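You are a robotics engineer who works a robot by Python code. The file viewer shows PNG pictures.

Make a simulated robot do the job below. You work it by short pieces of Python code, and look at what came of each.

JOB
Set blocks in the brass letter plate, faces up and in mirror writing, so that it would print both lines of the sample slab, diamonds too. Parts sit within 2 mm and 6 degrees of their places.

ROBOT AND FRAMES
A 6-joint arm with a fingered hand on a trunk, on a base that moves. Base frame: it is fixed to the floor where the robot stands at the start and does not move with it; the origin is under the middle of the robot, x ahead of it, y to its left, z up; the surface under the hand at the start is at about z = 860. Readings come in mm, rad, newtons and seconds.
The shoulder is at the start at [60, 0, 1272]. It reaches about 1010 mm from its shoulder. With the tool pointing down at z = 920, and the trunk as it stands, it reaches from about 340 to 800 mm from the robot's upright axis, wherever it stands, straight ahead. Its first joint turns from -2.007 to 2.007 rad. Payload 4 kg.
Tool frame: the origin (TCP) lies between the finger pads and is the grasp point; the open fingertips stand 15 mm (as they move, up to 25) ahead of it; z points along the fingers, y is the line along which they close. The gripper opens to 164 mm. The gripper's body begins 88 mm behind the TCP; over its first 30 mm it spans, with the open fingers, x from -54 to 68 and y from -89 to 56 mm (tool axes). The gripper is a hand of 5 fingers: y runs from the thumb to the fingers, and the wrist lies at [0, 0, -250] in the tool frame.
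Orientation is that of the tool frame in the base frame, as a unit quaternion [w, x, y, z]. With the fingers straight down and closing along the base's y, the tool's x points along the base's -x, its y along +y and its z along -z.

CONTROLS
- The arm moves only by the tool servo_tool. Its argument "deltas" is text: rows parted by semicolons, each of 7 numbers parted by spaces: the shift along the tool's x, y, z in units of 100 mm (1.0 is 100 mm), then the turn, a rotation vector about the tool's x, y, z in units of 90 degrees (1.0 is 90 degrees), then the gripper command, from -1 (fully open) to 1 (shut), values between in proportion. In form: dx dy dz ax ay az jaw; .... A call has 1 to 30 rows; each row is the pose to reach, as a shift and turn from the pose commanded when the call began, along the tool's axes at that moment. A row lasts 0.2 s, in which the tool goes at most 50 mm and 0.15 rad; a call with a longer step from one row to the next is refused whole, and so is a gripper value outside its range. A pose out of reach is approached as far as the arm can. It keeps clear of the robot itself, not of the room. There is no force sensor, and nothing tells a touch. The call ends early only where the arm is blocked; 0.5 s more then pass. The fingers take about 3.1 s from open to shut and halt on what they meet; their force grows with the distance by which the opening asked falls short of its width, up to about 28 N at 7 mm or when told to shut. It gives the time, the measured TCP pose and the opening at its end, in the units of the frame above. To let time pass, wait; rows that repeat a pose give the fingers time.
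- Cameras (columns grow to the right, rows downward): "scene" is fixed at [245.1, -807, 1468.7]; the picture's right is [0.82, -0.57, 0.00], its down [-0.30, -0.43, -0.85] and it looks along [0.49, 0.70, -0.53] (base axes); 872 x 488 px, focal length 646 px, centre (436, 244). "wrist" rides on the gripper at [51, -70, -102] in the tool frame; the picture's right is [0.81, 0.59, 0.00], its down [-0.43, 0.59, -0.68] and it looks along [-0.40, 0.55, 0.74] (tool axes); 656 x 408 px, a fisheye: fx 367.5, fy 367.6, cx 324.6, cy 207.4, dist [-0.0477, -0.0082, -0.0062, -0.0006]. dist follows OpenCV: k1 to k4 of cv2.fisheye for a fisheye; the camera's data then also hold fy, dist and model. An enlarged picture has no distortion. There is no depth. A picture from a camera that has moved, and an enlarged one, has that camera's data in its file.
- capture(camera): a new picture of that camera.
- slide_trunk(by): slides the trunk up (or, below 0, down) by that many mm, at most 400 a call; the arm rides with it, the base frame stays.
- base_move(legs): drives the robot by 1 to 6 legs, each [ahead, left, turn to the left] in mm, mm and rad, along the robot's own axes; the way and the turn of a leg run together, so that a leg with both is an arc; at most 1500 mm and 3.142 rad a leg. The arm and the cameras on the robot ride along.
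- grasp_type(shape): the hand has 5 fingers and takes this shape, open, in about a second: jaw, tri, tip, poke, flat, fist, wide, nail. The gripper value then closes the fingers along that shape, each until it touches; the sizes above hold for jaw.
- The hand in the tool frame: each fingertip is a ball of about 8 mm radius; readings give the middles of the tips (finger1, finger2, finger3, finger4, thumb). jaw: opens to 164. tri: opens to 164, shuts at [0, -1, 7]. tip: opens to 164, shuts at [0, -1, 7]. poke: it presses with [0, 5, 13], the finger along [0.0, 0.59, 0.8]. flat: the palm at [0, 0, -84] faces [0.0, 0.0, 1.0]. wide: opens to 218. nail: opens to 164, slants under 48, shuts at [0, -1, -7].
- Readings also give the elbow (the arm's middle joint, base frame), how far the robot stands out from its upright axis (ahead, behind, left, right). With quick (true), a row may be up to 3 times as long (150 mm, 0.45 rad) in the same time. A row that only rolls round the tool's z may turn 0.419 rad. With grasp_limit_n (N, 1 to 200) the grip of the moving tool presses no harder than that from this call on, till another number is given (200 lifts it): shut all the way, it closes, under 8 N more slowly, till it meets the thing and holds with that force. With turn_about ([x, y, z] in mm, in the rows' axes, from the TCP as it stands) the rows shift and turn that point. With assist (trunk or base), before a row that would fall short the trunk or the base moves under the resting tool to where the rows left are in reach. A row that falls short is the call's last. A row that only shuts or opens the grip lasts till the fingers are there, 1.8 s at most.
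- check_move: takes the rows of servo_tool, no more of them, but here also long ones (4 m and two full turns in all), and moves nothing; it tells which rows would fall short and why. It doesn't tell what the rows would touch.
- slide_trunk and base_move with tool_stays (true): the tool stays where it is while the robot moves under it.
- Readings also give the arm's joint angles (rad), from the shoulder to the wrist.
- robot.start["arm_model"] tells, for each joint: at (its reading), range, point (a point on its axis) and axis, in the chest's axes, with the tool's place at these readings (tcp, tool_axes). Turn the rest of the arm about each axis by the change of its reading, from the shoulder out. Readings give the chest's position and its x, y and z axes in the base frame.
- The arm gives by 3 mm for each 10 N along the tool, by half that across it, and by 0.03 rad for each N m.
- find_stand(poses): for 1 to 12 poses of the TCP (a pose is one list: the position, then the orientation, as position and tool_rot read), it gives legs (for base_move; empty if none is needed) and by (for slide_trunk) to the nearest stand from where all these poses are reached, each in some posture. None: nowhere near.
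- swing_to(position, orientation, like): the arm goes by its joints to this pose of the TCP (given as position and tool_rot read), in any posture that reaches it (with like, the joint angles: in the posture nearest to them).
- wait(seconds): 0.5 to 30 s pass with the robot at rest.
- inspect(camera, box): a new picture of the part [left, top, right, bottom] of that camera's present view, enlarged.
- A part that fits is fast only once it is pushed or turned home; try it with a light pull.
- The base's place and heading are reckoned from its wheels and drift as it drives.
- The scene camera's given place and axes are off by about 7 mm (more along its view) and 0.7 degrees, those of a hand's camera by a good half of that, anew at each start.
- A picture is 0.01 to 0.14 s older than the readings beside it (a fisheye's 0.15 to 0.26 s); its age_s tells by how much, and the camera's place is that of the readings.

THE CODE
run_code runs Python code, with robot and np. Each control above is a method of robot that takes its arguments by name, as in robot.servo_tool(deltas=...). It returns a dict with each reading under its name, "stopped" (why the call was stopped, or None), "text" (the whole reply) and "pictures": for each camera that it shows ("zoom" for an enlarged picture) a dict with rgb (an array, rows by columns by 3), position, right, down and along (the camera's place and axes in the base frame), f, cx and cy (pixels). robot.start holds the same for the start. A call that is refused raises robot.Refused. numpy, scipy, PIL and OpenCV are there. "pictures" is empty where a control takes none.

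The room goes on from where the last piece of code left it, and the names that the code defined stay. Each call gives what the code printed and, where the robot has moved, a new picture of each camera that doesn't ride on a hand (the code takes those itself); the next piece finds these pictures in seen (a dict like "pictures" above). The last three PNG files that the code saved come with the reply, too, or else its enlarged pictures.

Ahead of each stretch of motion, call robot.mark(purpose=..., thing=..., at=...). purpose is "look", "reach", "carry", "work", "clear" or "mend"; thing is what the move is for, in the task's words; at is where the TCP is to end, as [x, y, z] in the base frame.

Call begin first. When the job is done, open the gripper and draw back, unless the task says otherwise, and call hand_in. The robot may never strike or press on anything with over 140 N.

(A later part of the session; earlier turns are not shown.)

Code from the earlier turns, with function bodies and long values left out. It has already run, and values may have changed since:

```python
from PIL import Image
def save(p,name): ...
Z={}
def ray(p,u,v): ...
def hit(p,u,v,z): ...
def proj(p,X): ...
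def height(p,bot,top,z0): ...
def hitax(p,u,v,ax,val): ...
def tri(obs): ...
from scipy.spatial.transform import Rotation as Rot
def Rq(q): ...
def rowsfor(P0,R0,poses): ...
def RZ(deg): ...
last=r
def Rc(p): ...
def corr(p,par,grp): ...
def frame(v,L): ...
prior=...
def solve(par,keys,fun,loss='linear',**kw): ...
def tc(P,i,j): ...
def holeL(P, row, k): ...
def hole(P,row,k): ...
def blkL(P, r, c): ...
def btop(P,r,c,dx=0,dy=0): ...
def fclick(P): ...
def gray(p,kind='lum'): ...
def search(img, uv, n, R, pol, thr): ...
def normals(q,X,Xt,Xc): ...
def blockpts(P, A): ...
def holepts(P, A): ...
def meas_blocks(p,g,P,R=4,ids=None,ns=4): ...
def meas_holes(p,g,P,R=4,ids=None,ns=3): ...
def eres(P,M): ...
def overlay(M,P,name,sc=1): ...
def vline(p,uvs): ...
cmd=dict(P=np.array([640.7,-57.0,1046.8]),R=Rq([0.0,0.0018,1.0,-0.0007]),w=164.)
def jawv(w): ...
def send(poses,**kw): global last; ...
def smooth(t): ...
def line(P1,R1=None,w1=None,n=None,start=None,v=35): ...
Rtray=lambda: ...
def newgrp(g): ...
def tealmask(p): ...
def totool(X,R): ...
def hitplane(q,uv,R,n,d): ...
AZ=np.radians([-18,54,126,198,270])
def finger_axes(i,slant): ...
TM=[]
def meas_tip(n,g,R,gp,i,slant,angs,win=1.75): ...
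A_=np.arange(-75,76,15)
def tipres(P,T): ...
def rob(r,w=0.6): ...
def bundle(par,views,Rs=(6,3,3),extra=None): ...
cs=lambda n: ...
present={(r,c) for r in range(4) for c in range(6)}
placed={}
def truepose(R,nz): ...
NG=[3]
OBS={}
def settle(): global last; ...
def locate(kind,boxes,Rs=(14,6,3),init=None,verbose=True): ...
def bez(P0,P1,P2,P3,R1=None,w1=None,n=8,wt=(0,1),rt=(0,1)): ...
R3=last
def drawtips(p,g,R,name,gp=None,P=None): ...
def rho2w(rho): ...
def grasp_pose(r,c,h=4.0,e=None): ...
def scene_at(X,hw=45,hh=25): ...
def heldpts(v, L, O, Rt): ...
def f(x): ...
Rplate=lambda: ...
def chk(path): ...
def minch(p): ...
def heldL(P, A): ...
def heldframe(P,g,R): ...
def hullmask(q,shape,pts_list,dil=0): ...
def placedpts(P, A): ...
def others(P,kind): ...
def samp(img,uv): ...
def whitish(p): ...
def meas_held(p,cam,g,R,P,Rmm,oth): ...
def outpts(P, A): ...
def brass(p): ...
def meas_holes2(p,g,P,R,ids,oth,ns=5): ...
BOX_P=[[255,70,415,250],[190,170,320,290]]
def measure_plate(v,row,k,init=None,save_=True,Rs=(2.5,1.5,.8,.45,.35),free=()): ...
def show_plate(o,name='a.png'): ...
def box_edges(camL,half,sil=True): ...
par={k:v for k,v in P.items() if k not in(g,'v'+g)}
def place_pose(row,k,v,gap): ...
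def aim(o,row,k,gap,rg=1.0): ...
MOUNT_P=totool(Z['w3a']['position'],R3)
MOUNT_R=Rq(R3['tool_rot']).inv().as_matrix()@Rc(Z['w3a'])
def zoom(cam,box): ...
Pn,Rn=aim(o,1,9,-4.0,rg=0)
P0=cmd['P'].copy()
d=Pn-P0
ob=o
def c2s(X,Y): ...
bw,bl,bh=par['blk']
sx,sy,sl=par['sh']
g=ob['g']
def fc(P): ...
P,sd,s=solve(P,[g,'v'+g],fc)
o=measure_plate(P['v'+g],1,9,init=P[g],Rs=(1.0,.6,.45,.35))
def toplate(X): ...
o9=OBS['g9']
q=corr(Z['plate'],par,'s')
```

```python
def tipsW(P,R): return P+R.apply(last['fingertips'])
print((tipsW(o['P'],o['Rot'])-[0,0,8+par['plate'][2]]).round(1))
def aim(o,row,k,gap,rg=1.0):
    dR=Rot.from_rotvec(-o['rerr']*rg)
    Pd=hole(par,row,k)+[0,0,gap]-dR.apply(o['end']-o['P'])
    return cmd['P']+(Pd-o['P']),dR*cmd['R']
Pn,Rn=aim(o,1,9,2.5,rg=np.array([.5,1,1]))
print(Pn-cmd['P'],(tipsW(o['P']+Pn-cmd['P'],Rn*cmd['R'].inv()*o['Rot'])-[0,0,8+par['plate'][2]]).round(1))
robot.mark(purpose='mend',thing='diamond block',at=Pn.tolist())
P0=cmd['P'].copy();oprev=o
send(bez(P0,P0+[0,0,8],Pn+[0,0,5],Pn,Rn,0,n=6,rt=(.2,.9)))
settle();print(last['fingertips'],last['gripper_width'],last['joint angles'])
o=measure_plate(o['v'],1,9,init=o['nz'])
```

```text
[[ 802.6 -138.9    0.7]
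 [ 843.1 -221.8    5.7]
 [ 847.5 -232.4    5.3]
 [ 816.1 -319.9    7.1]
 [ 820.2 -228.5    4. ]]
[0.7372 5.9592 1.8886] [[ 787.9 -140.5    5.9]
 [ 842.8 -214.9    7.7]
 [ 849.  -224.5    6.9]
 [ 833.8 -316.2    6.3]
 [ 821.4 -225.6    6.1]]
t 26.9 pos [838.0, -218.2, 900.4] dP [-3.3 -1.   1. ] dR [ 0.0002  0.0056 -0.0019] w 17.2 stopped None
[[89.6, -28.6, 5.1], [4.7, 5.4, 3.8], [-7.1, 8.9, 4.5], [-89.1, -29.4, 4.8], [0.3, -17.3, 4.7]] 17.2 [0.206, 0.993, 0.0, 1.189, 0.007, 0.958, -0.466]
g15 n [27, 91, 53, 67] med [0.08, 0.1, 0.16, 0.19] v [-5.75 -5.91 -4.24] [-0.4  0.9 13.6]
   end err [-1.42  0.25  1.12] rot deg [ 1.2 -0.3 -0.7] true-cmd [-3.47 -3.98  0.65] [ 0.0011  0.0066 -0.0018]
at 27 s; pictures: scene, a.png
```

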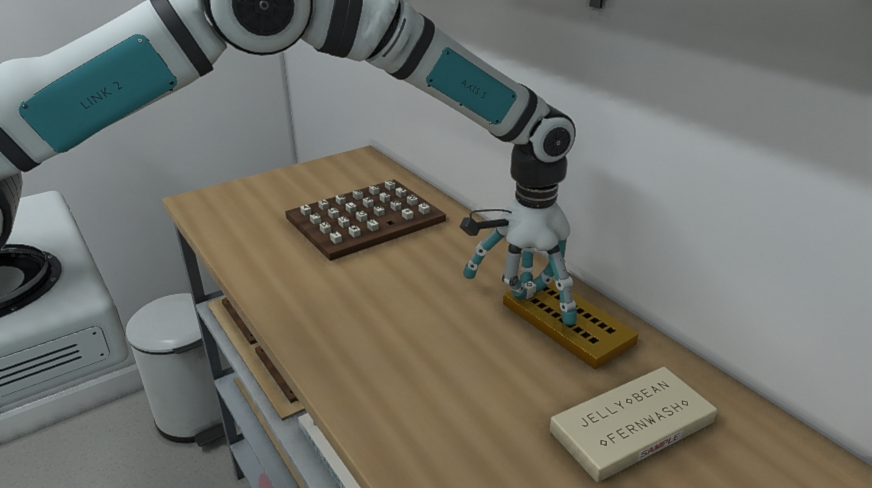

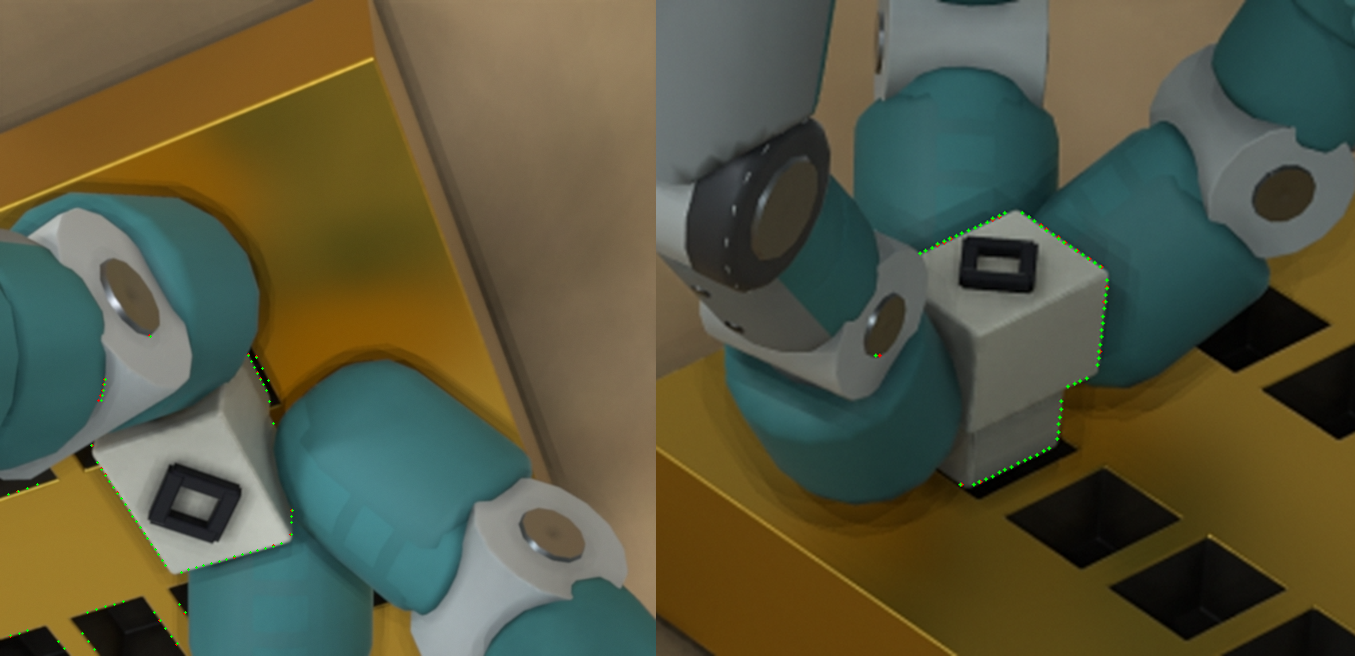

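```python
Pn,Rn=aim(o,1,9,1.2,rg=0)
send(line(Pn,Rn,0,n=2))
settle();print(last['fingertips'],last['gripper_width'],last['joint angles'])
o=measure_plate(o['v'],1,9,init=o['nz'],Rs=(2,1.2,.6,.4))
```

```text
t 28.1 pos [840.3, -219.1, 900.8] dP [-2.4 -1.7  1.3] dR [ 0.0002  0.0056 -0.0019] w 17.2 stopped None
[[89.6, -28.6, 5.1], [4.9, 3.6, 3.6], [-7.1, 8.9, 4.5], [-89.1, -29.4, 4.8], [-0.3, -18.9, 5.7]] 17.1 [0.206, 0.998, 0.0, 1.18, 0.007, 0.962, -0.466]
g16 n [25, 86, 54, 62] med [0.13, 0.08, 0.1, 0.21] v [-5.99 -6.8  -3.98] [-2.   1.5 15.2]
   end err [-0.11 -0.24  0.65] rot deg [ 2.  -1.8 -2.2] true-cmd [-3.38 -4.05  0.34] [ 0.0005  0.0055 -0.0015]
at 29 s; pictures: scene, a.png
```

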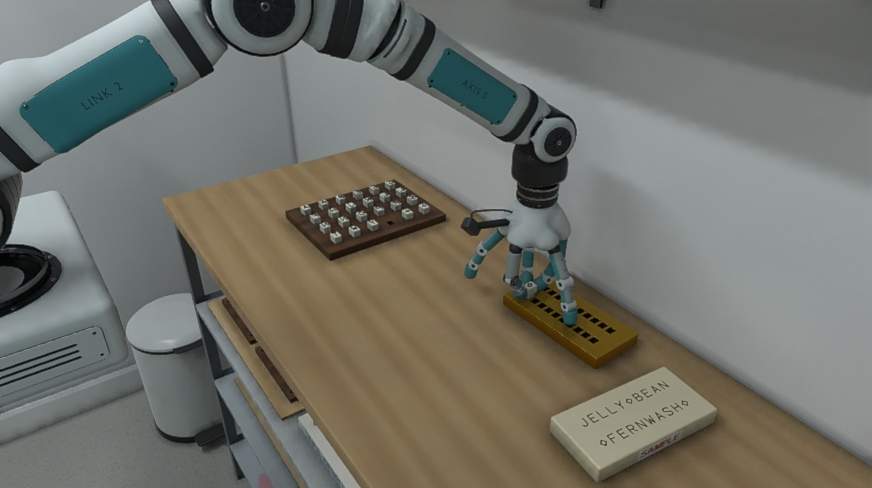

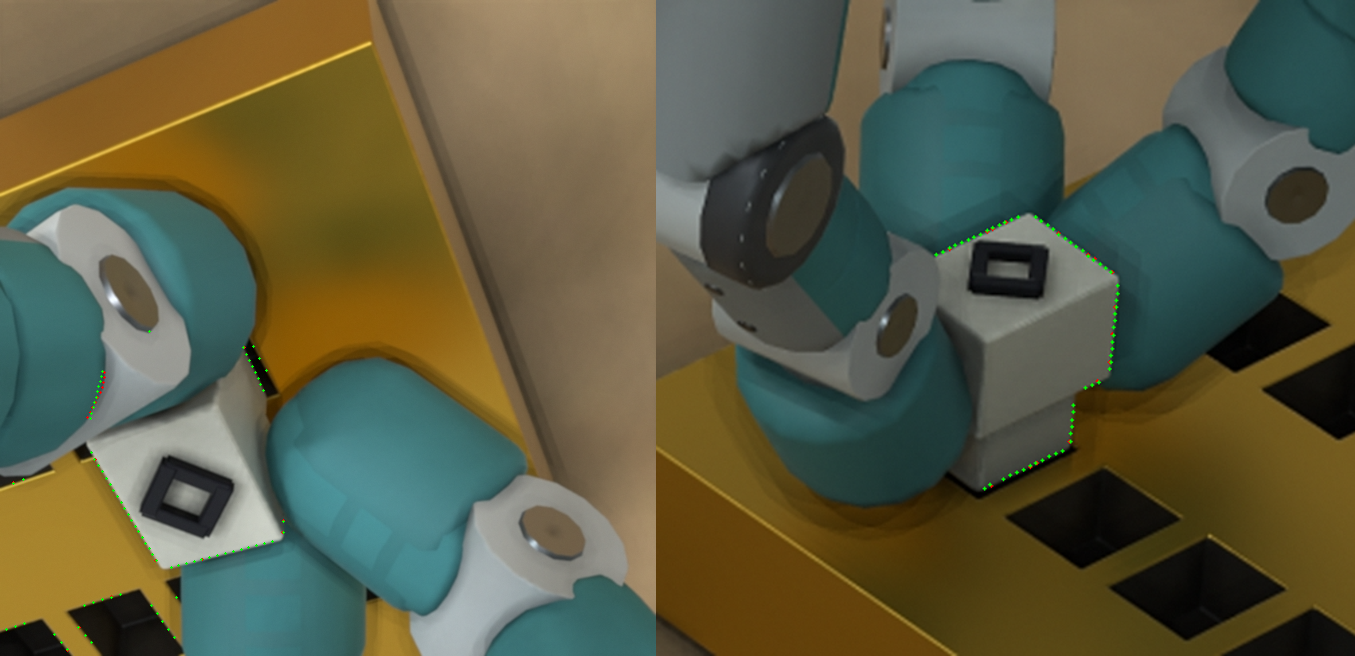

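```python
Pn,Rn=aim(o,1,9,-3.4,rg=np.array([0,0,1.]))
P0=cmd['P'].copy();d=Pn-P0
robot.mark(purpose='carry',thing='diamond block',at=Pn.tolist())
send([(P0+d*[1,1,.35],Rn,0),(P0+d*[1,1,.75],Rn,0),(Pn,Rn,0)])
settle();print(last['fingertips'],last['gripper_width'],last['joint angles'])
o=measure_plate(o['v'],1,9,init=o['nz'],Rs=(2,1.2,.6,.4))
```

```text
t 29.5 pos [841.0, -220.3, 897.1] dP [-1.6 -3.3  1.7] dR [ 0.0011  0.0071 -0.0047] w 17.1 stopped None
[[89.6, -28.6, 5.1], [4.7, 3.7, 4.6], [-7.1, 8.9, 4.5], [-89.1, -29.4, 4.8], [-0.4, -18.8, 6.1]] 16.7 [0.206, 1.005, 0.0, 1.175, 0.005, 0.962, -0.499]
g17 n [24, 91, 45, 53] med [0.11, 0.11, 0.13, 0.2] v [-5.97 -6.08 -3.72] [-0.6  1.4 14.8]
   end err [ 0.34 -0.2  -2.34] rot deg [ 1.7 -0.3  0.2] true-cmd [-3.17 -4.36  1.67] [ 0.0009  0.0072 -0.0035]
at 30 s; pictures: scene, a.png
```

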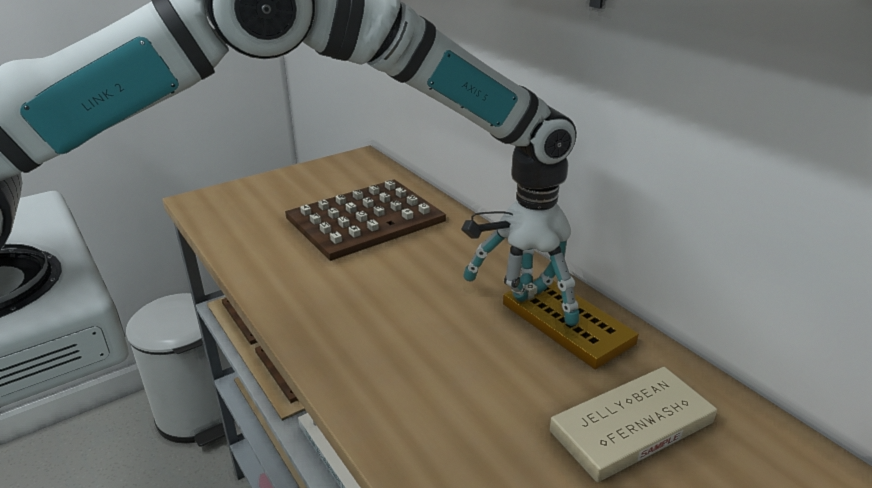

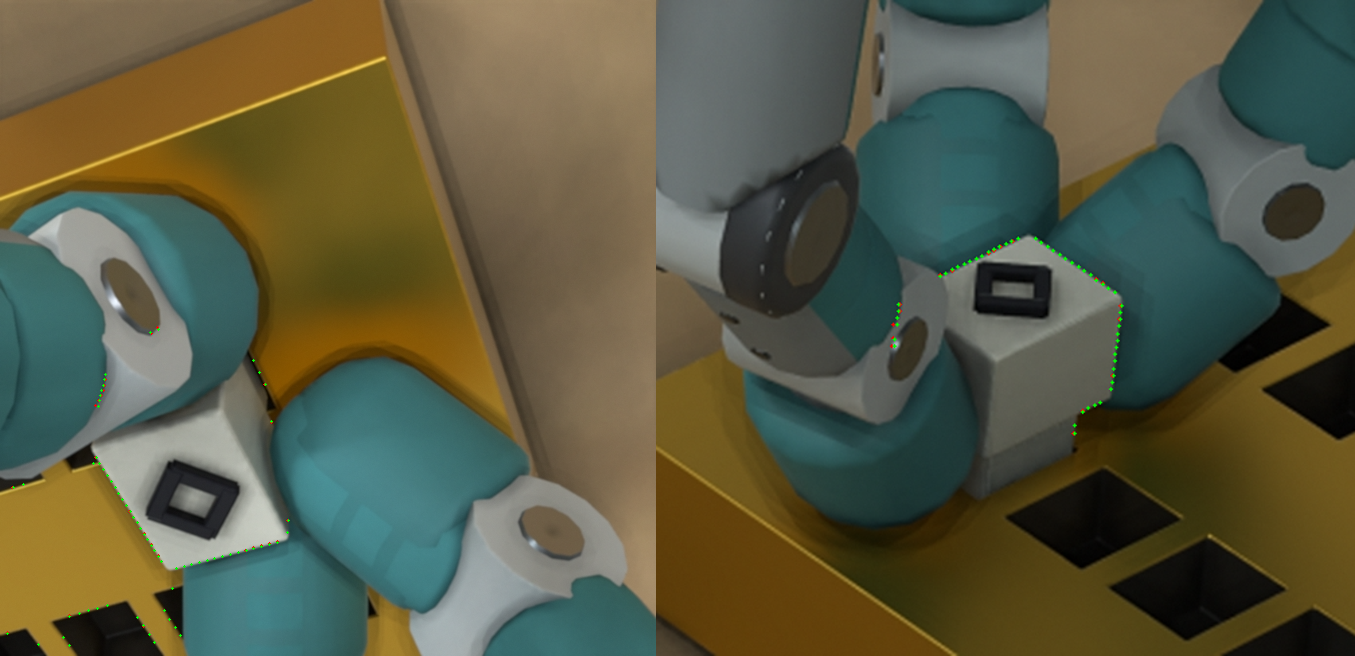

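```python
robot.mark(purpose='clear',thing='diamond block',at=cmd['P'].tolist())
send([(cmd['P'],cmd['R'],35)]);print(last['fingertips'])
settle();print(last['fingertips'],last['gripper_width'])
def pair(row,k,name='a.png'):
    a=Image.fromarray(zoom('wrist',BOX_P[0])['rgb']);b=Image.fromarray(scene_at(hole(par,row,k)+[0,0,15],38,21)['rgb']).crop((180,0,700,488)).resize((699,656))
    W=Image.new('RGB',(a.width+b.width,656));W.paste(a,(0,0));W.paste(b,(a.width,0));W.save(name)
pair(1,9)
```

```text
t 31.5 pos [840.7, -219.0, 899.0] dP [-1.9 -2.   3.6] dR [ 0.0011  0.0071 -0.0047] w 39.6 stopped None
[[112.5, -36.3, -9.7], [14.2, 19.9, 6.3], [-14.9, 20.3, 6.3], [-111.3, -36.3, -10.5], [0.5, -30.7, 5.9]]
[[110.6, -35.5, -9.2], [12.5, 16.4, 5.7], [-12.8, 16.1, 5.1], [-110.1, -35.9, -9.3], [-0.2, -22.5, 3.5]] 36.9
at 32 s; pictures: scene, a.png
```

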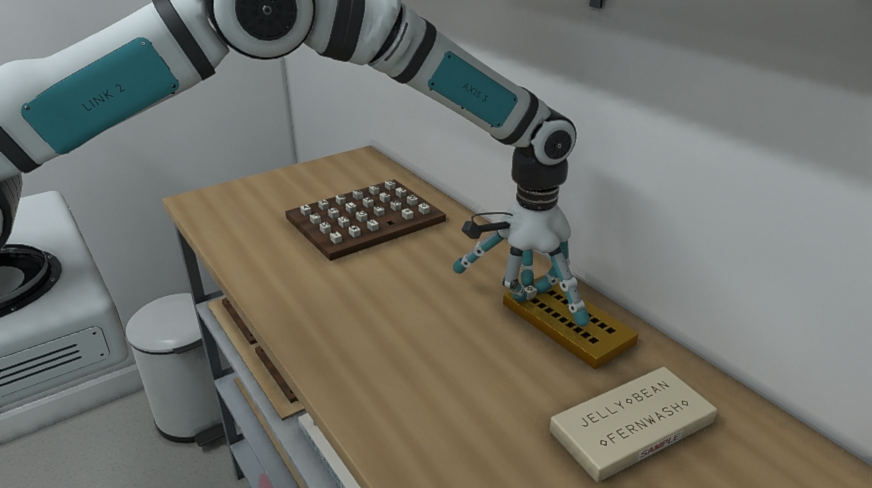

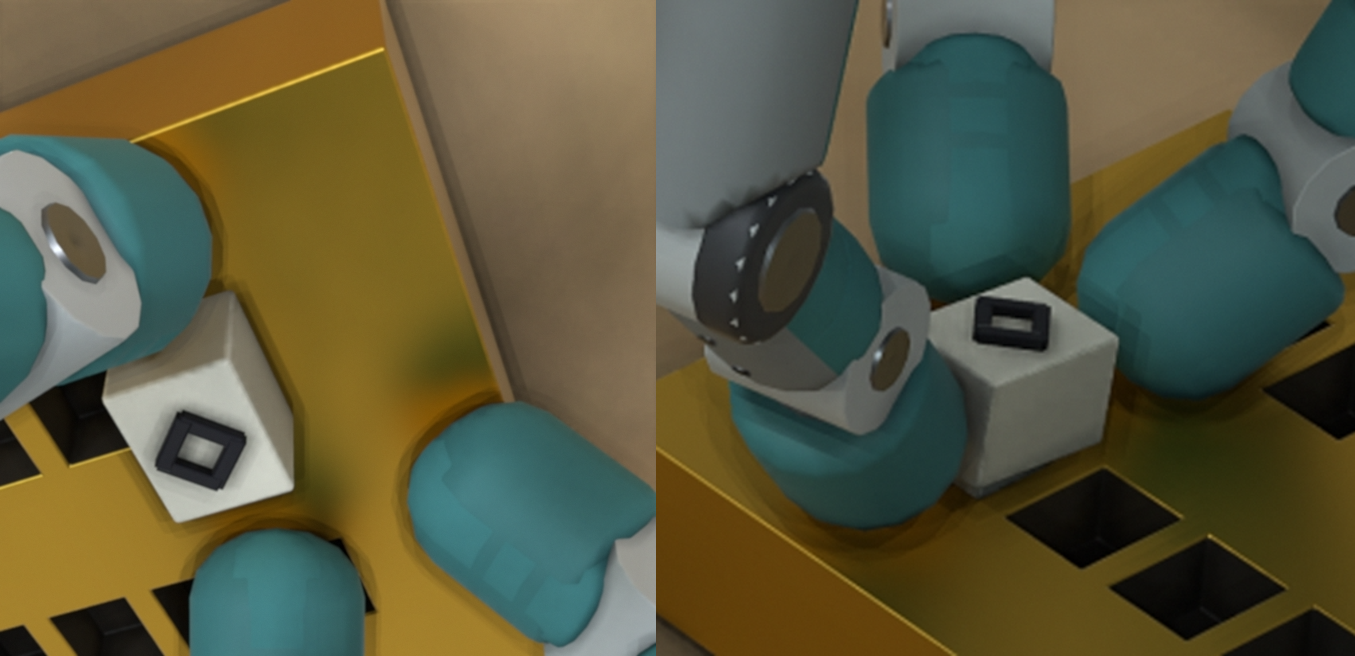

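```python
P0=cmd['P'].copy()
robot.mark(purpose='clear',thing='diamond block',at=(P0+[-3,2,30]).tolist())
send([(P0+d,cmd['R'],42) for d in ([-1,0,1.5],[-2,0,4],[-2,0,11],[-2.5,1,22],[-3,2,30])]);print(last['fingertips'])
settle();print(last['fingertips'],last['gripper_width'])
placed[(1,9)]='D'
pair(1,9)
```

```text
t 33.9 pos [837.4, -218.0, 924.9] dP [-2.2 -3.  -0.5] dR [ 0.0011  0.0071 -0.0047] w 42.4 stopped None
[[113.4, -37.1, -11.7], [16.9, 22.9, 7.3], [-17.5, 24.4, 6.8], [-113.6, -36.4, -9.9], [0.4, -29.5, 6.0]]
[[113.4, -37.1, -11.7], [16.9, 22.9, 7.3], [-16.7, 23.5, 7.3], [-113.6, -36.4, -9.9], [0.4, -29.5, 6.0]] 42.4
at 34 s; pictures: scene, a.png
```

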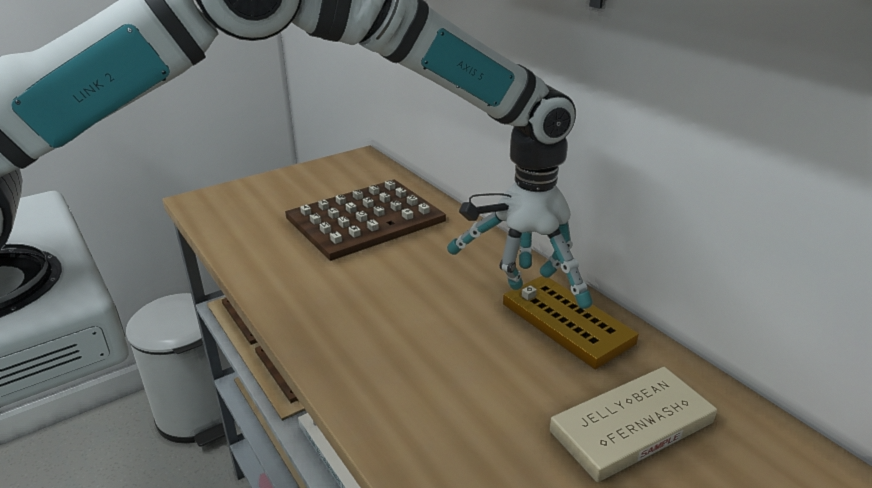

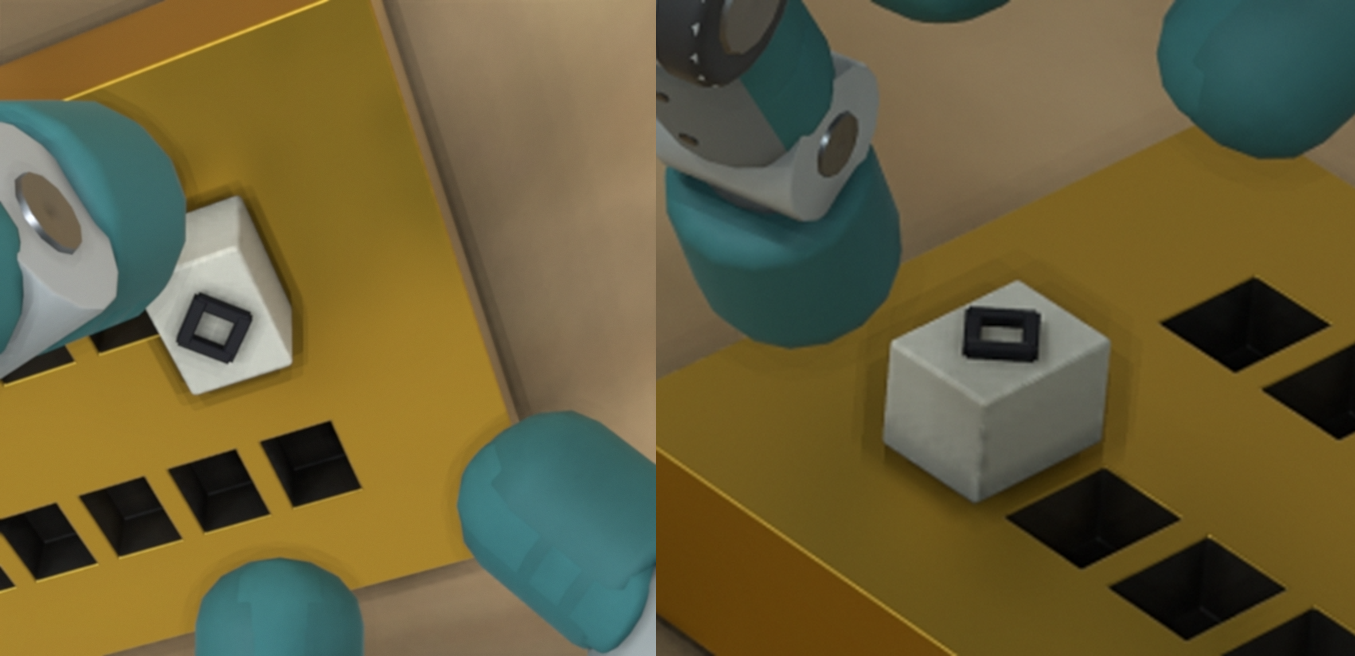

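```python
OFF=dict(tray=np.array([-3,-1.2,.9]),plate=np.array([-3.2,-4.4,1.0]))
NZ=dict(tray=np.array([-.5,.3,-.3,0,0,0]),plate=np.array([-1,-2.8,-.3,0,0,0]))
E_OFF=5.0;H_GRIP=3.5;W_PRE=32.
def grasp_pose(r,c,h=None,e=None):
    e=E_OFF if e is None else e;h=H_GRIP if h is None else h
    return frame(par['tray'],blkL(par,r,c)+[0,e,par['blk'][2]-h+6.5])[0]
def fitn(mk,n0=10):
    for n in range(n0,31):
        path=mk(n);a,b=chk(path)
        if a<46 and b<0.14: return path
    raise Exception('path')
def meas_blocks2(p,g,P,R,ids):
    M=meas_blocks(p,g,P,R,ids=ids,ns=5)
    if len(M['A']):
        ok=(samp(whitish(p),M['m']-3.5*M['n'])>.5)&(samp(tealmask(p),M['m']+4*M['n'])<.1)
        for k in 'Amn': M[k]=M[k][ok]
    return M
BOX_T=[[225,70,445,290],[300,0,560,220],[150,130,400,330],[330,150,520,330]]
def locate_tray(Rs=(2.5,1.5,.7,.4),ids=None,guess=None):
    g='g%d'%NG[0];NG[0]+=1;ps=[zoom('wrist',b) for b in BOX_T];ids=set(present) if ids is None else ids
    Pg=cmd['P']+OFF['tray'] if guess is None else guess
    init=np.r_[0.6*(Pg-last['position'])+0.4*NZ['tray'][:3],0,0,0]
    P=dict(par);P[g]=init;prior[g]=(init.copy(),np.array([2,2,2,.002,.002,.002]))
    for Rm in Rs:
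        Ms=[meas_blocks2(p,g,P,max(3,int(Rm*p['f']/165)),ids) for p in ps];Ms=[M for M in Ms if len(M['A'])]
        P,sd,s=solve(P,[g],lambda P:np.concatenate([rob(eres(P,M)/max(.8,.25*Rm*M['p']['f']/165)) for M in Ms]))
    e=np.concatenate([eres(P,M) for M in Ms]);Pt,Rt=truepose(last,P[g])
    o=dict(g=g,ps=ps,Ms=Ms,nz=P[g],R=last,P=Pt,Rot=Rt,cP=cmd['P'].copy(),cR=cmd['R'],par=P,sd=sd[g],n=len(e));OBS[g]=o
    o['ok']=len(e)>60 and np.median(np.abs(e))<.6 and np.abs(Pt-Pg).max()<3.5 and sd[g][:3].max()<.5
    print(g,'n',len(e),'med',np.median(np.abs(e)).round(2),'sd',sd[g][:3].round(2),'nz',P[g][:3].round(1),'true-cmd',(Pt-cmd['P']).round(2),(Rt*cmd['R'].inv()).as_rotvec().round(4),'OK' if o['ok'] else 'BAD')
    return o
def to_tray(r,c,name,lift=0,hover=17):
    G=grasp_pose(r,c);H=G+[0,0,hover]-OFF['tray'];P0=cmd['P'].copy()
    robot.mark(purpose='reach',thing='block '+name,at=G.tolist())
    def mk(n):
        path=bez(P0,P0+[-15,50,30+lift],H+[0,-30,55],H,Rtray(),None,n=n,rt=(.05,.9))
        return [(P,R,W_PRE if i>=3 else w) for i,(P,R,w) in enumerate(path)]
    send(fitn(mk));settle();print(last['fingertips'],last['gripper_width'])
    o=locate_tray();print('  err',(o['P']-G).round(2));return o
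def tray_pair(o,r,c,name='a.png'):
    drawtips(o['ps'][0],o['g'],o['R'],name,P=o['par']);a=Image.open(name).copy()
    b=Image.fromarray(scene_at(btop(par,r,c)+[0,0,3],38,21)['rgb']).crop((180,0,700,488)).resize((699,656))
    W=Image.new('RGB',(a.width+b.width,656));W.paste(a,(0,0));W.paste(b,(a.width,0));W.save(name)
ot=to_tray(1,1,'H');tray_pair(ot,1,1)
```

```text
t 38.6 pos [714.4, 196.3, 909.0] dP [-2.9 -1.2  1.1] dR [0.     0.002  0.0003] w 32.5 stopped None
[[113.4, -37.1, -11.7], [14.7, 19.2, 6.0], [-14.5, 18.8, 7.2], [-113.6, -36.4, -9.9], [-0.1, -24.0, 6.3]] 32.5
g18 n 462 med 0.19 sd [0.1  0.14 0.13] nz [-1.1  0.8  0.4] true-cmd [-3.78 -0.77  1.23] [ 0.0015  0.0035 -0.0007] OK
  err [-0.78  0.43 17.33]
at 39 s; pictures: scene, a.png
```

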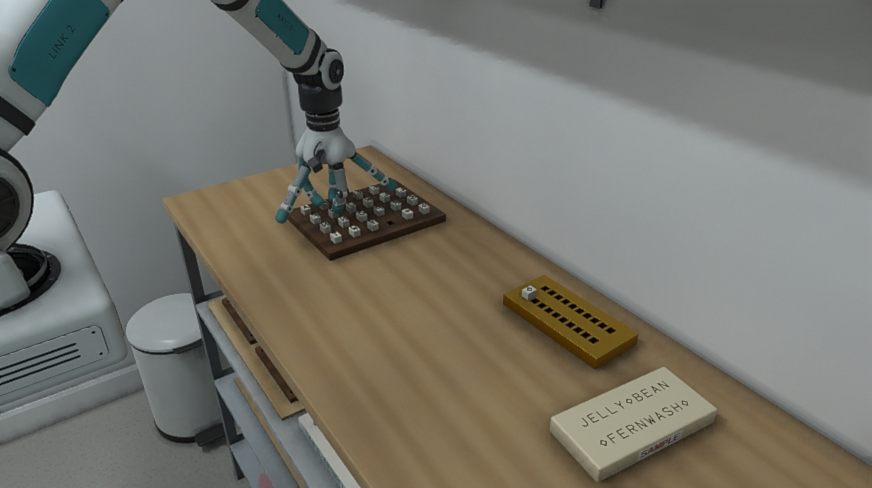

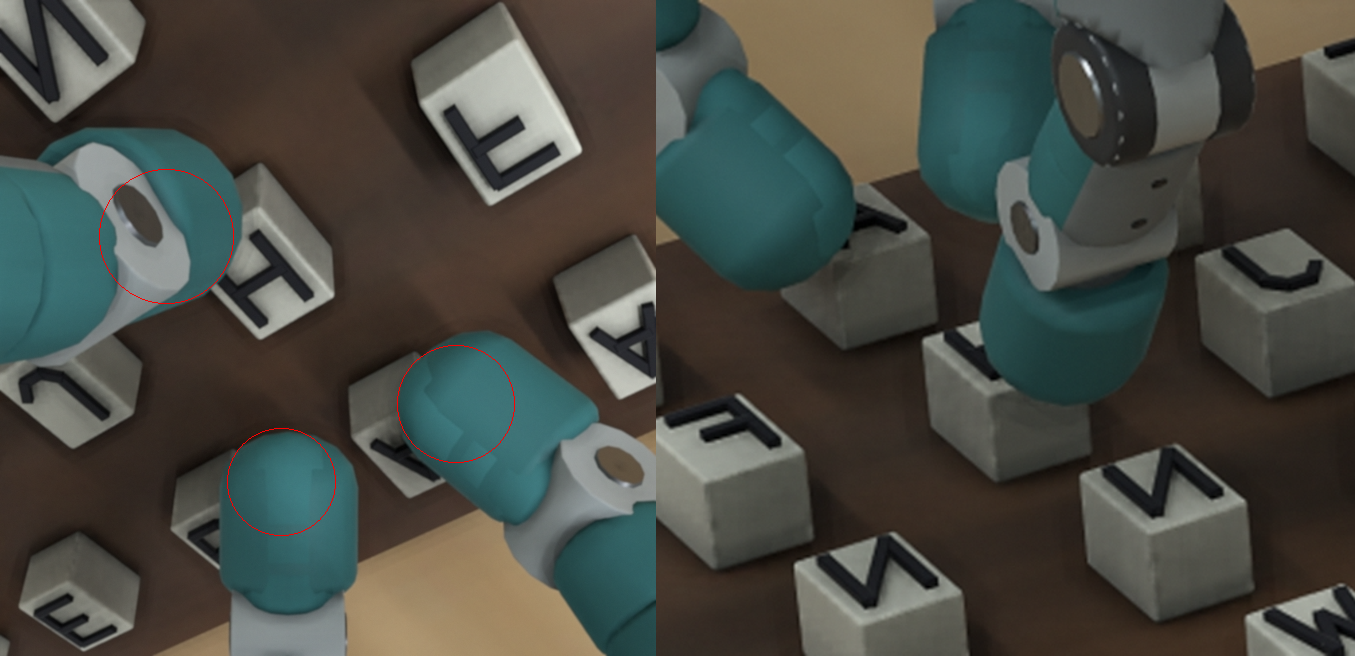

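```python
def clean(R):
    R=dict(R);T=np.array(R['fingertips'],float);rad=np.stack([np.cos(AZ),np.sin(AZ)],1);rho=(T[:,:2]*rad).sum(1)
    rho[[1,2]]=rho[[1,2]].mean();rho[[0,3]]=rho[[0,3]].mean();z=T[:,2].copy();z[[1,2]]=z[[1,2]].mean();z[[0,3]]=z[[0,3]].mean()
    R['fingertips']=np.c_[rad*rho[:,None],z];return R
g=ot['g'];R18=clean(ot['R']);R3c=clean(R3)
Z['w18']=ot['ps'][0];Z['w18b']=ot['ps'][1];Z['w18c']=ot['ps'][2]
Z['s18']=scene_at(ot['P']+[0,0,-5],45,25)
par[g]=ot['nz'].copy();prior[g]=(np.zeros(6),np.array([.7,.7,.7,.002,.002,.002]));prior['g3']=prior[g]
for T in TM: T['R']=R3c
s40,s33=np.radians([40,33])
meas_tip('w18',g,R18,g,1,s40,A_);meas_tip('w18',g,R18,g,2,s40,np.arange(-90,91,15));meas_tip('w18',g,R18,g,4,s33,np.arange(-45,61,15))
meas_tip('s18','s',R18,g,1,s40,A_,1.6);meas_tip('s18','s',R18,g,2,s40,np.arange(0,76,15),1.5);meas_tip('s18','s',R18,g,4,s33,np.arange(-75,46,15),1.7)
def tipres(P,T):
    q=corr(Z[T['n']],P,T['g']);R=T['R'];O,Rt=truepose(R,P[T['gp']])
    a1,a2,b,dl,eta=P['tipv']+(P['thv'] if T['i']==4 else 0)
    ax,lat,nr=[Rt.apply(v) for v in finger_axes(T['i'],T['slant'])]
    C=O+Rt.apply(R['fingertips'][T['i']])+dl*ax+eta*nr;L=T['L']
    nc=np.stack([L[:,2],L[:,3],-(L[:,2]*(L[:,0]-q['cx'])+L[:,3]*(L[:,1]-q['cy']))/q['f']],1);nc/=np.linalg.norm(nc,axis=1)[:,None]
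    N=nc@np.stack([q['right'],q['down'],q['along']])
    return N@(C-q['position'])+np.hypot(a1*(N@lat),a2*(N@nr))+b
for T in TM: print(T['n'],T['i'],tipres(par,T).round(2))
Ms=[meas_blocks2(Z[n],gg,par,3,present) for n,gg in [('w18',g),('w18b',g),('w18c',g),('w3a','g3'),('w3b','g3'),('w3d','g3')]]
P,sd,s=solve(par,['wc','tipv','thv',g,'g3'],lambda P:np.concatenate([rob(eres(P,M)/0.8) for M in Ms]+[rob(tipres(P,T)/0.5,1) for T in TM]))
for k in ['wc','tipv','thv',g,'g3']: print(k,par[k],P[k],sd[k])
for T in TM: print(T['n'],T['i'],tipres(P,T).round(2))
```

```text
w3a 1 [ 0.82  0.82  0.56  0.15 -0.16 -0.05 -0.07 -0.38 -0.72 -0.93 -1.08]
w3a 2 [ 0.14  0.27  0.19  0.33  0.4   0.23 -0.    0.06  0.08 -0.13 -0.37 -0.35 -0.42]
w3a 4 [-0.    0.27  0.31  0.38  0.45  0.41  0.41  0.04]
s3a 0 [ 0.43  0.56  0.61  0.61  0.17 -0.17  0.2   0.29  0.04 -0.15 -0.25]
s3a 1 [ 0.53  0.4   0.49  0.06 -0.08 -0.23 -0.44 -0.62 -0.84 -0.97 -0.95]
s3a 2 [ 0.13 -0.06 -0.01 -0.12 -0.15 -0.15 -0.27 -0.32 -0.17 -0.38 -0.32]
s3b 3 [0.16 0.18 0.4  0.26 0.22 0.18 0.24 0.27 0.42 0.41 0.47]
s3a 4 [ 0.22 -0.07 -0.11 -0.17  0.01  0.12  0.24  0.32  0.46]
w18 1 [ 0.47  0.72  0.56  0.41  0.25  0.37  0.46  0.14 -0.05 -0.35 -0.49]
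w18 2 [ 0.17  0.22  0.02  0.14  0.12 -0.08 -0.24 -0.22 -0.18 -0.33 -0.56 -0.47 -0.5 ]
w18 4 [ 0.21  0.34  0.3   0.25  0.28  0.18 -0.32 -0.35]
s18 1 [ 0.74  0.47  0.18  0.04 -0.    0.07  0.06 -0.08 -0.14 -0.46 -0.23]
s18 2 [-0.17 -0.33 -0.3  -0.34 -0.44 -0.32]
s18 4 [0.38 0.18 0.1  0.16 0.26 0.35 0.5  0.41 0.22]
wc [ 2.4593 -2.4478  6.6759  0.005   0.0017 -0.0014] [ 2.3952 -2.3294  6.7121  0.0048  0.0008  0.    ] [0.2044 0.2492 0.3214 0.0013 0.0013 0.0011]
tipv [ 1.5342  1.7972  8.4887 -0.7635 -2.0708] [ 1.5046  1.4813  8.6367 -0.9162 -2.3157] [0.4823 0.4927 0.5809 0.4753 0.134 ]
thv [ 0.412  -0.4749  0.1341  0.5321 -0.1774] [ 0.0387 -0.0755  0.0312  0.136   0.0339] [0.598  0.6003 0.5979 0.6244 0.2001]
g18 [-1.0646  0.8005  0.3647 -0.0005  0.0015 -0.0009] [-1.1599  0.7227  0.2991 -0.0007  0.0015  0.0008] [0.2341 0.2844 0.2808 0.0014 0.0012 0.0012]
g3 [-0.7481  0.576  -0.4351 -0.0005  0.0019  0.    ] [-0.8836  0.54   -0.4998 -0.0009  0.0017  0.0016] [0.225  0.2768 0.2695 0.0013 0.0011 0.0011]
w3a 1 [ 0.32  0.29  0.06 -0.29 -0.49 -0.22 -0.06 -0.23 -0.46 -0.59 -0.68]
w3a 2 [ 0.01  0.15  0.09  0.25  0.37  0.26  0.07  0.22  0.29  0.13 -0.07 -0.03 -0.08]
w3a 4 [-0.19 -0.02 -0.04  0.03  0.16  0.22  0.33  0.02]
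s3a 0 [ 0.32  0.49  0.6   0.68  0.31  0.03  0.4   0.48  0.23  0.02 -0.09]
s3a 1 [-0.03 -0.15  0.01 -0.32 -0.31 -0.27 -0.36 -0.46 -0.61 -0.68 -0.6 ]
s3a 2 [ 0.04 -0.12 -0.02 -0.09 -0.06 -0.02 -0.06 -0.06  0.13 -0.06  0.01]
s3b 3 [-0.02 -0.03  0.17  0.05  0.06  0.04  0.07  0.04  0.15  0.12  0.21]
s3a 4 [ 0.12 -0.11 -0.13 -0.24 -0.16 -0.15 -0.11 -0.07  0.09]
w18 1 [-0.03  0.19  0.05 -0.03 -0.08  0.2   0.47  0.28  0.2  -0.02 -0.09]
w18 2 [ 0.04  0.1  -0.08  0.08  0.1  -0.05 -0.15 -0.06  0.04 -0.07 -0.26 -0.15 -0.17]
w18 4 [ 0.01  0.05 -0.04 -0.08  0.01  0.01 -0.39 -0.35]
s18 1 [ 0.21 -0.04 -0.27 -0.31 -0.22  0.02  0.12  0.05  0.07 -0.18  0.11]
s18 2 [-0.04 -0.12 -0.05 -0.06 -0.14 -0.02]
s18 4 [ 0.22  0.09  0.06  0.13  0.16  0.14  0.18  0.05 -0.14]
at 39 s; pictures: 171_zoom.png
```

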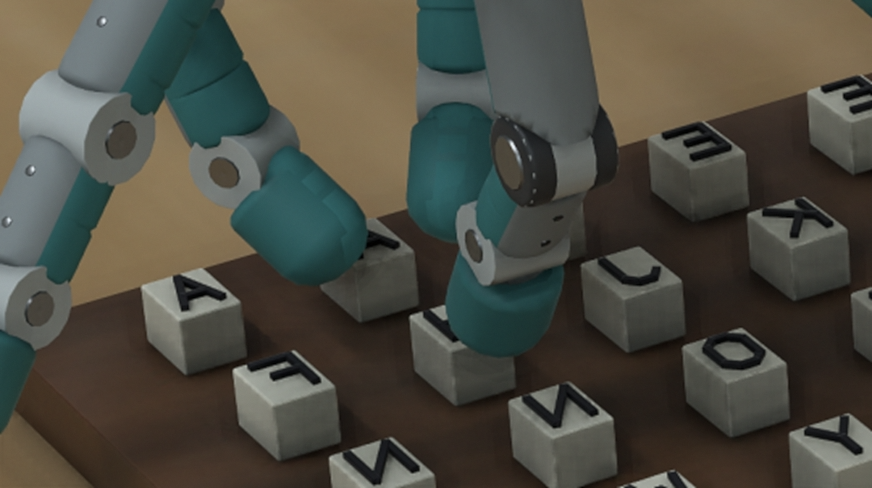

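```python
par.pop(g,None)
def descend(o,G):
    tgt=cmd['P']+(G-o['P']);P0=cmd['P'].copy();d=tgt-P0
    return [(P0+d*f,cmd['R'],cmd['w']) for f in([.7,.7,.2],[1,1,.55],[1,1,.87],[1,1,1])]
G=grasp_pose(1,1)
send(descend(ot,G));settle();print(last['fingertips'],last['gripper_width'])
ot=locate_tray();print('  err',(ot['P']-G).round(2));tray_pair(ot,1,1)
```

```text
t 40.4 pos [714.8, 196.9, 891.7] dP [-3.3 -0.1  1.1] dR [0.002  0.002  0.0003] w 32.5 stopped None
[[113.4, -37.1, -11.7], [14.7, 19.2, 6.0], [-14.5, 18.8, 7.2], [-113.6, -36.4, -9.9], [-0.1, -24.0, 6.3]] 32.5
g19 n 409 med 0.22 sd [0.08 0.11 0.11] nz [-0.5 -0.9  0.3] true-cmd [-3.45 -0.97  1.19] [ 0.0009  0.0034 -0.0009] OK
  err [ 0.33 -0.2  -0.04]
at 41 s; pictures: scene, a.png
```

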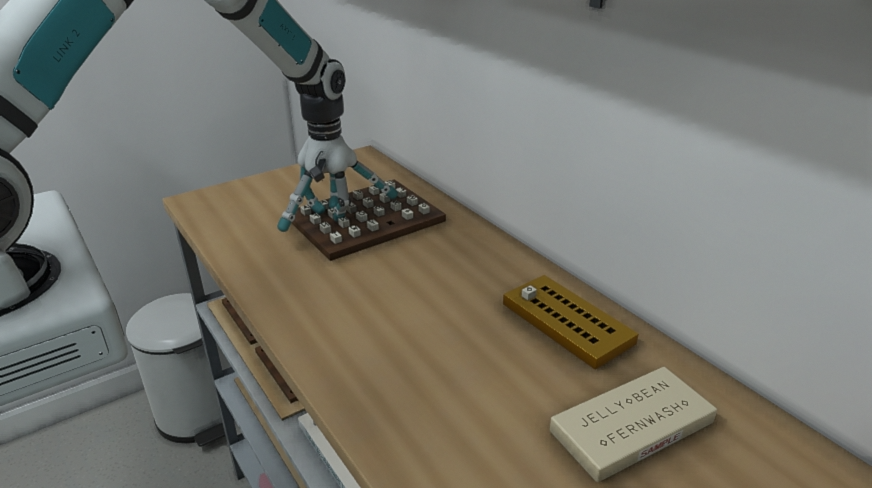

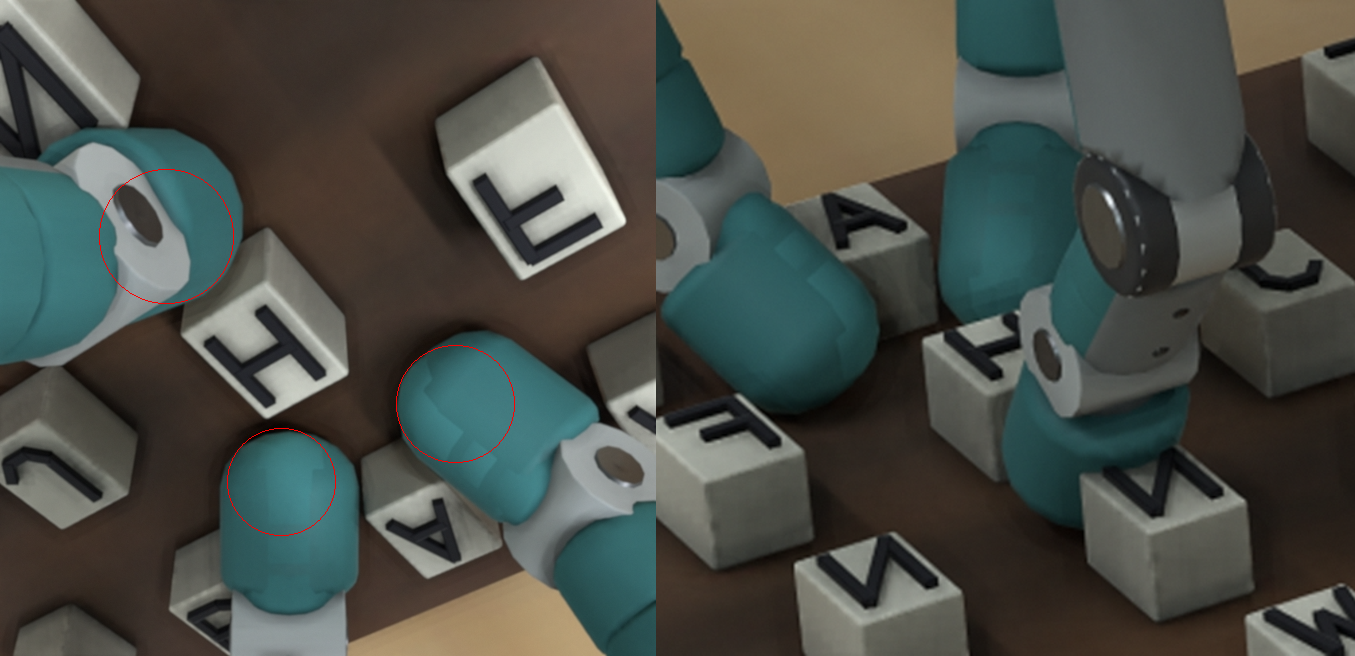

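```python
send([(cmd['P'],cmd['R'],0)],grasp_limit_n=4);print(last['fingertips'])
robot.mark(purpose='carry',thing='block H',at=(hole(par,1,8)+[0,0,20]).tolist())
P0=cmd['P'].copy()
send([(P0+[0,0,dz],cmd['R'],0) for dz in (2,7,15,24,30)]);print(last['fingertips'])
settle();print(last['fingertips'],last['gripper_width'])
present.discard((1,1))
def measure_lift(v,r,c,Rs=(2,1.2,.6,.4),use_scene=True):
    o=locate_tray();g=o['g'];P=o['par'];R=last
    pw=zoom('wrist',BOX_P[0]);ps=scene_at(o['P']+[0,-4,-12],38,21)
    P['v'+g]=v.copy();prior['v'+g]=(v.copy(),np.array([2,2,1,.08,.08,.08]));oth=others(P,'b')
    for Rm in Rs:
        Mb=[meas_held(pw,g,g,R,P,Rm,[])]+([meas_held(ps,'s',g,R,P,Rm,oth)] if use_scene else []);Mb=[M for M in Mb if len(M['A'])]
        P,sd,s=solve(P,['v'+g],lambda P:np.concatenate([rob(eres(P,M)/max(.8,.25*M['Rp'])) for M in Mb]))
    o.update(par=P,Mb=Mb,Mh=[],pw=[pw],ps_t=o['ps'],ps=ps,v=P['v'+g])
    print('n',[len(M['A']) for M in Mb],'v',o['v'][:3].round(2),np.degrees(o['v'][3:]).round(1),'sd',sd['v'+g].round(2));show_plate(o);return o
VNOM=np.array([0,-5,3,0,0,0.])
ol=measure_lift(VNOM,1,1)
```

```text
t 42.4 pos [715.2, 197.4, 891.9] dP [-2.9  0.4  1.3] dR [0.002  0.002  0.0003] w 15.9 stopped None
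[[109.3, -34.8, -7.7], [7.2, 10.5, 7.1], [-7.2, 9.6, 6.5], [-109.6, -35.7, -7.0], [-0.9, -19.1, 7.0]]
t 43.8 pos [714.7, 196.1, 922.6] dP [-3.4 -0.9  2. ] dR [0.002  0.002  0.0003] w 14.7 stopped None
[[98.9, -32.7, 1.0], [7.2, 10.5, 7.1], [-7.2, 9.6, 6.5], [-97.9, -31.8, 1.6], [-0.9, -19.1, 7.0]]
[[98.9, -32.7, 1.0], [7.2, 10.5, 7.1], [-7.2, 9.6, 6.5], [-97.9, -31.8, 1.6], [-0.9, -19.1, 7.0]] 14.7
g20 n 303 med 0.24 sd [0.13 0.19 0.17] nz [ 0.3  0.  -0.1] true-cmd [-3.21 -0.97  1.49] [ 0.002   0.0034 -0.0008] OK
n [65, 42] v [ 0.86 -5.54  3.49] [ 1.2  0.7 -2.4] sd [0.09 0.14 0.11 0.01 0.   0.01]
at 44 s; pictures: scene, a.png
```

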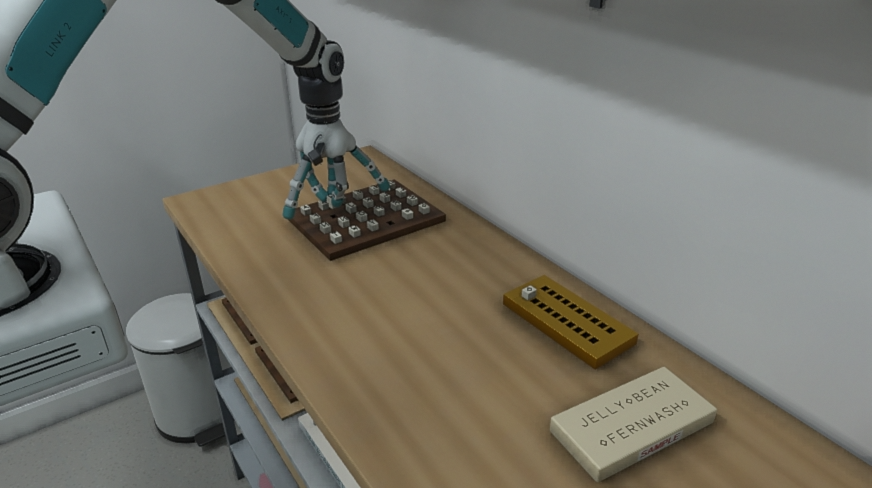

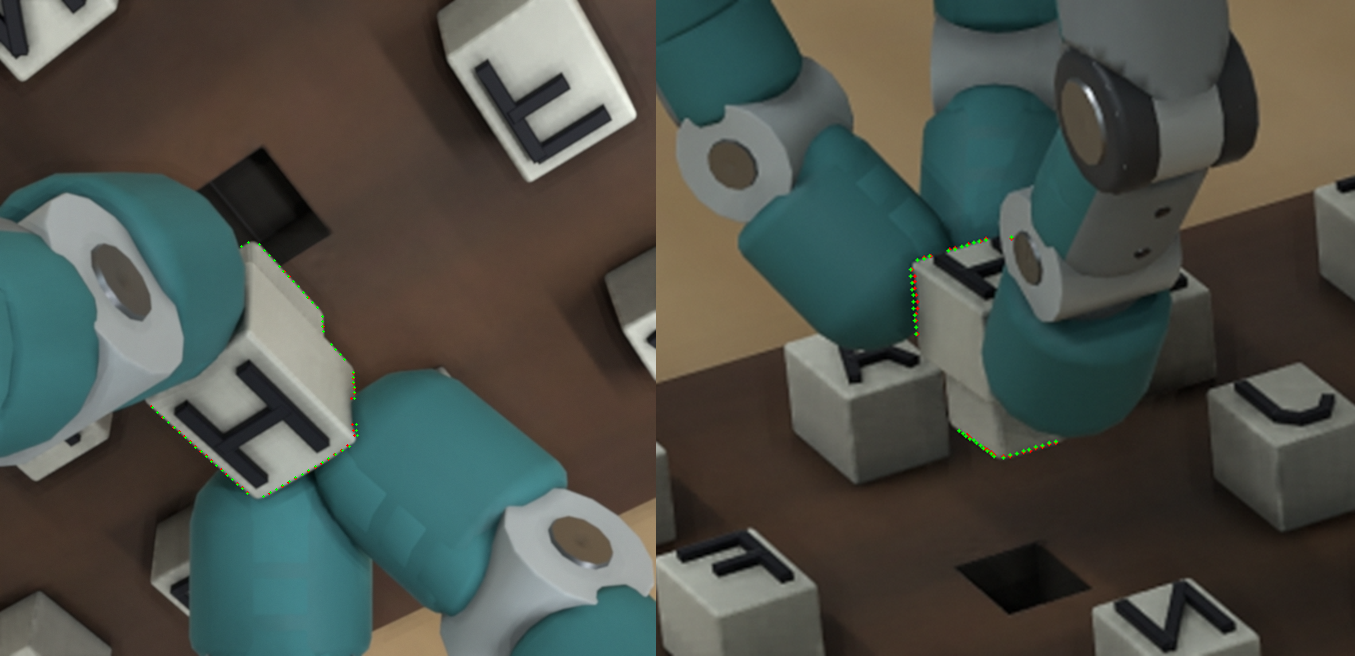

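```python
ROFF=Rot.from_rotvec([0,.004,0.001])
def carry(v,row,k,gap=14.5,bias=(0,-1,0),lift=None):
    Hp,Hr=place_pose(row,k,v,gap);Hp=Hp+bias-OFF['plate'];Hr=ROFF.inv()*Hr;P0=cmd['P'].copy();w=cmd['w']
    pre=[] if lift is None else [(P0+[0,0,dz],cmd['R'],w) for dz in lift]
    def mk(n):
        if lift is None: return bez(P0,P0+[0,-40,45],Hp+[-10,30,55],Hp,Hr,w,n=n,rt=(.05,.92))
        Q0=pre[-1][0];Q1=Q0+[0,-5,60];Q2=Hp+[-10,30,60];out=[];R0=cmd['R'];rv=(Hr*R0.inv()).as_rotvec()
        for t in np.arange(1,n+1)/n:
            a=0.9;s=(a*t+(3-2*a)*t*t+(a-2)*t**3)
            out.append(((1-s)**3*Q0+3*(1-s)**2*s*Q1+3*(1-s)*s*s*Q2+s**3*Hp,Rot.from_rotvec(rv*smooth(np.clip((t-.03)/.9,0,1)))*R0,w))
        return pre+out
    send(fitn(mk));settle();print(last['fingertips'],last['gripper_width'])
def plate_init(off=None):
    off=OFF['plate'] if off is None else off
    return np.r_[0.6*(cmd['P']+off-last['position'])+0.4*NZ['plate'][:3],0,0,0]
def good(o,v=None,tol=1.2):
    n=[len(M['A']) for M in o['Mh']];nb=[len(M['A']) for M in o['Mb']]
    med=max(np.median(np.abs(eres(o['par'],M))) for M in o['Mh']+o['Mb'] if len(M['A'])>15)
    ok=sum(n)>40 and len(nb)==2 and min(nb)>22 and med<.5 and np.abs(o['P']-o['cP']-OFF['plate']).max()<3
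    if v is not None: ok=ok and np.abs(o['v'][:3]-v[:3]).max()<tol
    print('   ','OK' if ok else 'BAD','sd',o['sd']['v'+o['g']].round(2));return ok
carry(ol['v'],1,8)
o=measure_plate(ol['v'],1,8,init=plate_init());good(o,ol['v'])
```

```text
t 48.9 pos [842.1, -241.9, 920.2] dP [-2.  -1.7 -0. ] dR [-0.0057 -0.0001  0.003 ] w 14.0 stopped None
[[98.9, -32.7, 1.0], [6.8, 8.3, 6.8], [-6.7, 9.1, 7.2], [-97.9, -31.8, 1.6], [0.2, -21.0, 7.4]] 14.0
g21 n [79, 129, 59, 44] med [0.12, 0.07, 0.21, 0.21] v [ 0.87 -5.71  3.77] [ 0.9 -0.4 -2.6]
   end err [-0.6  -1.65 13.95] rot deg [-1.4 -0.5  0.4] true-cmd [-3.86 -4.48  0.76] [-0.0064 -0.0006  0.0038]
    OK sd [0.09 0.12 0.13 0.01 0.   0.01]
at 49 s; pictures: scene, a.png
```

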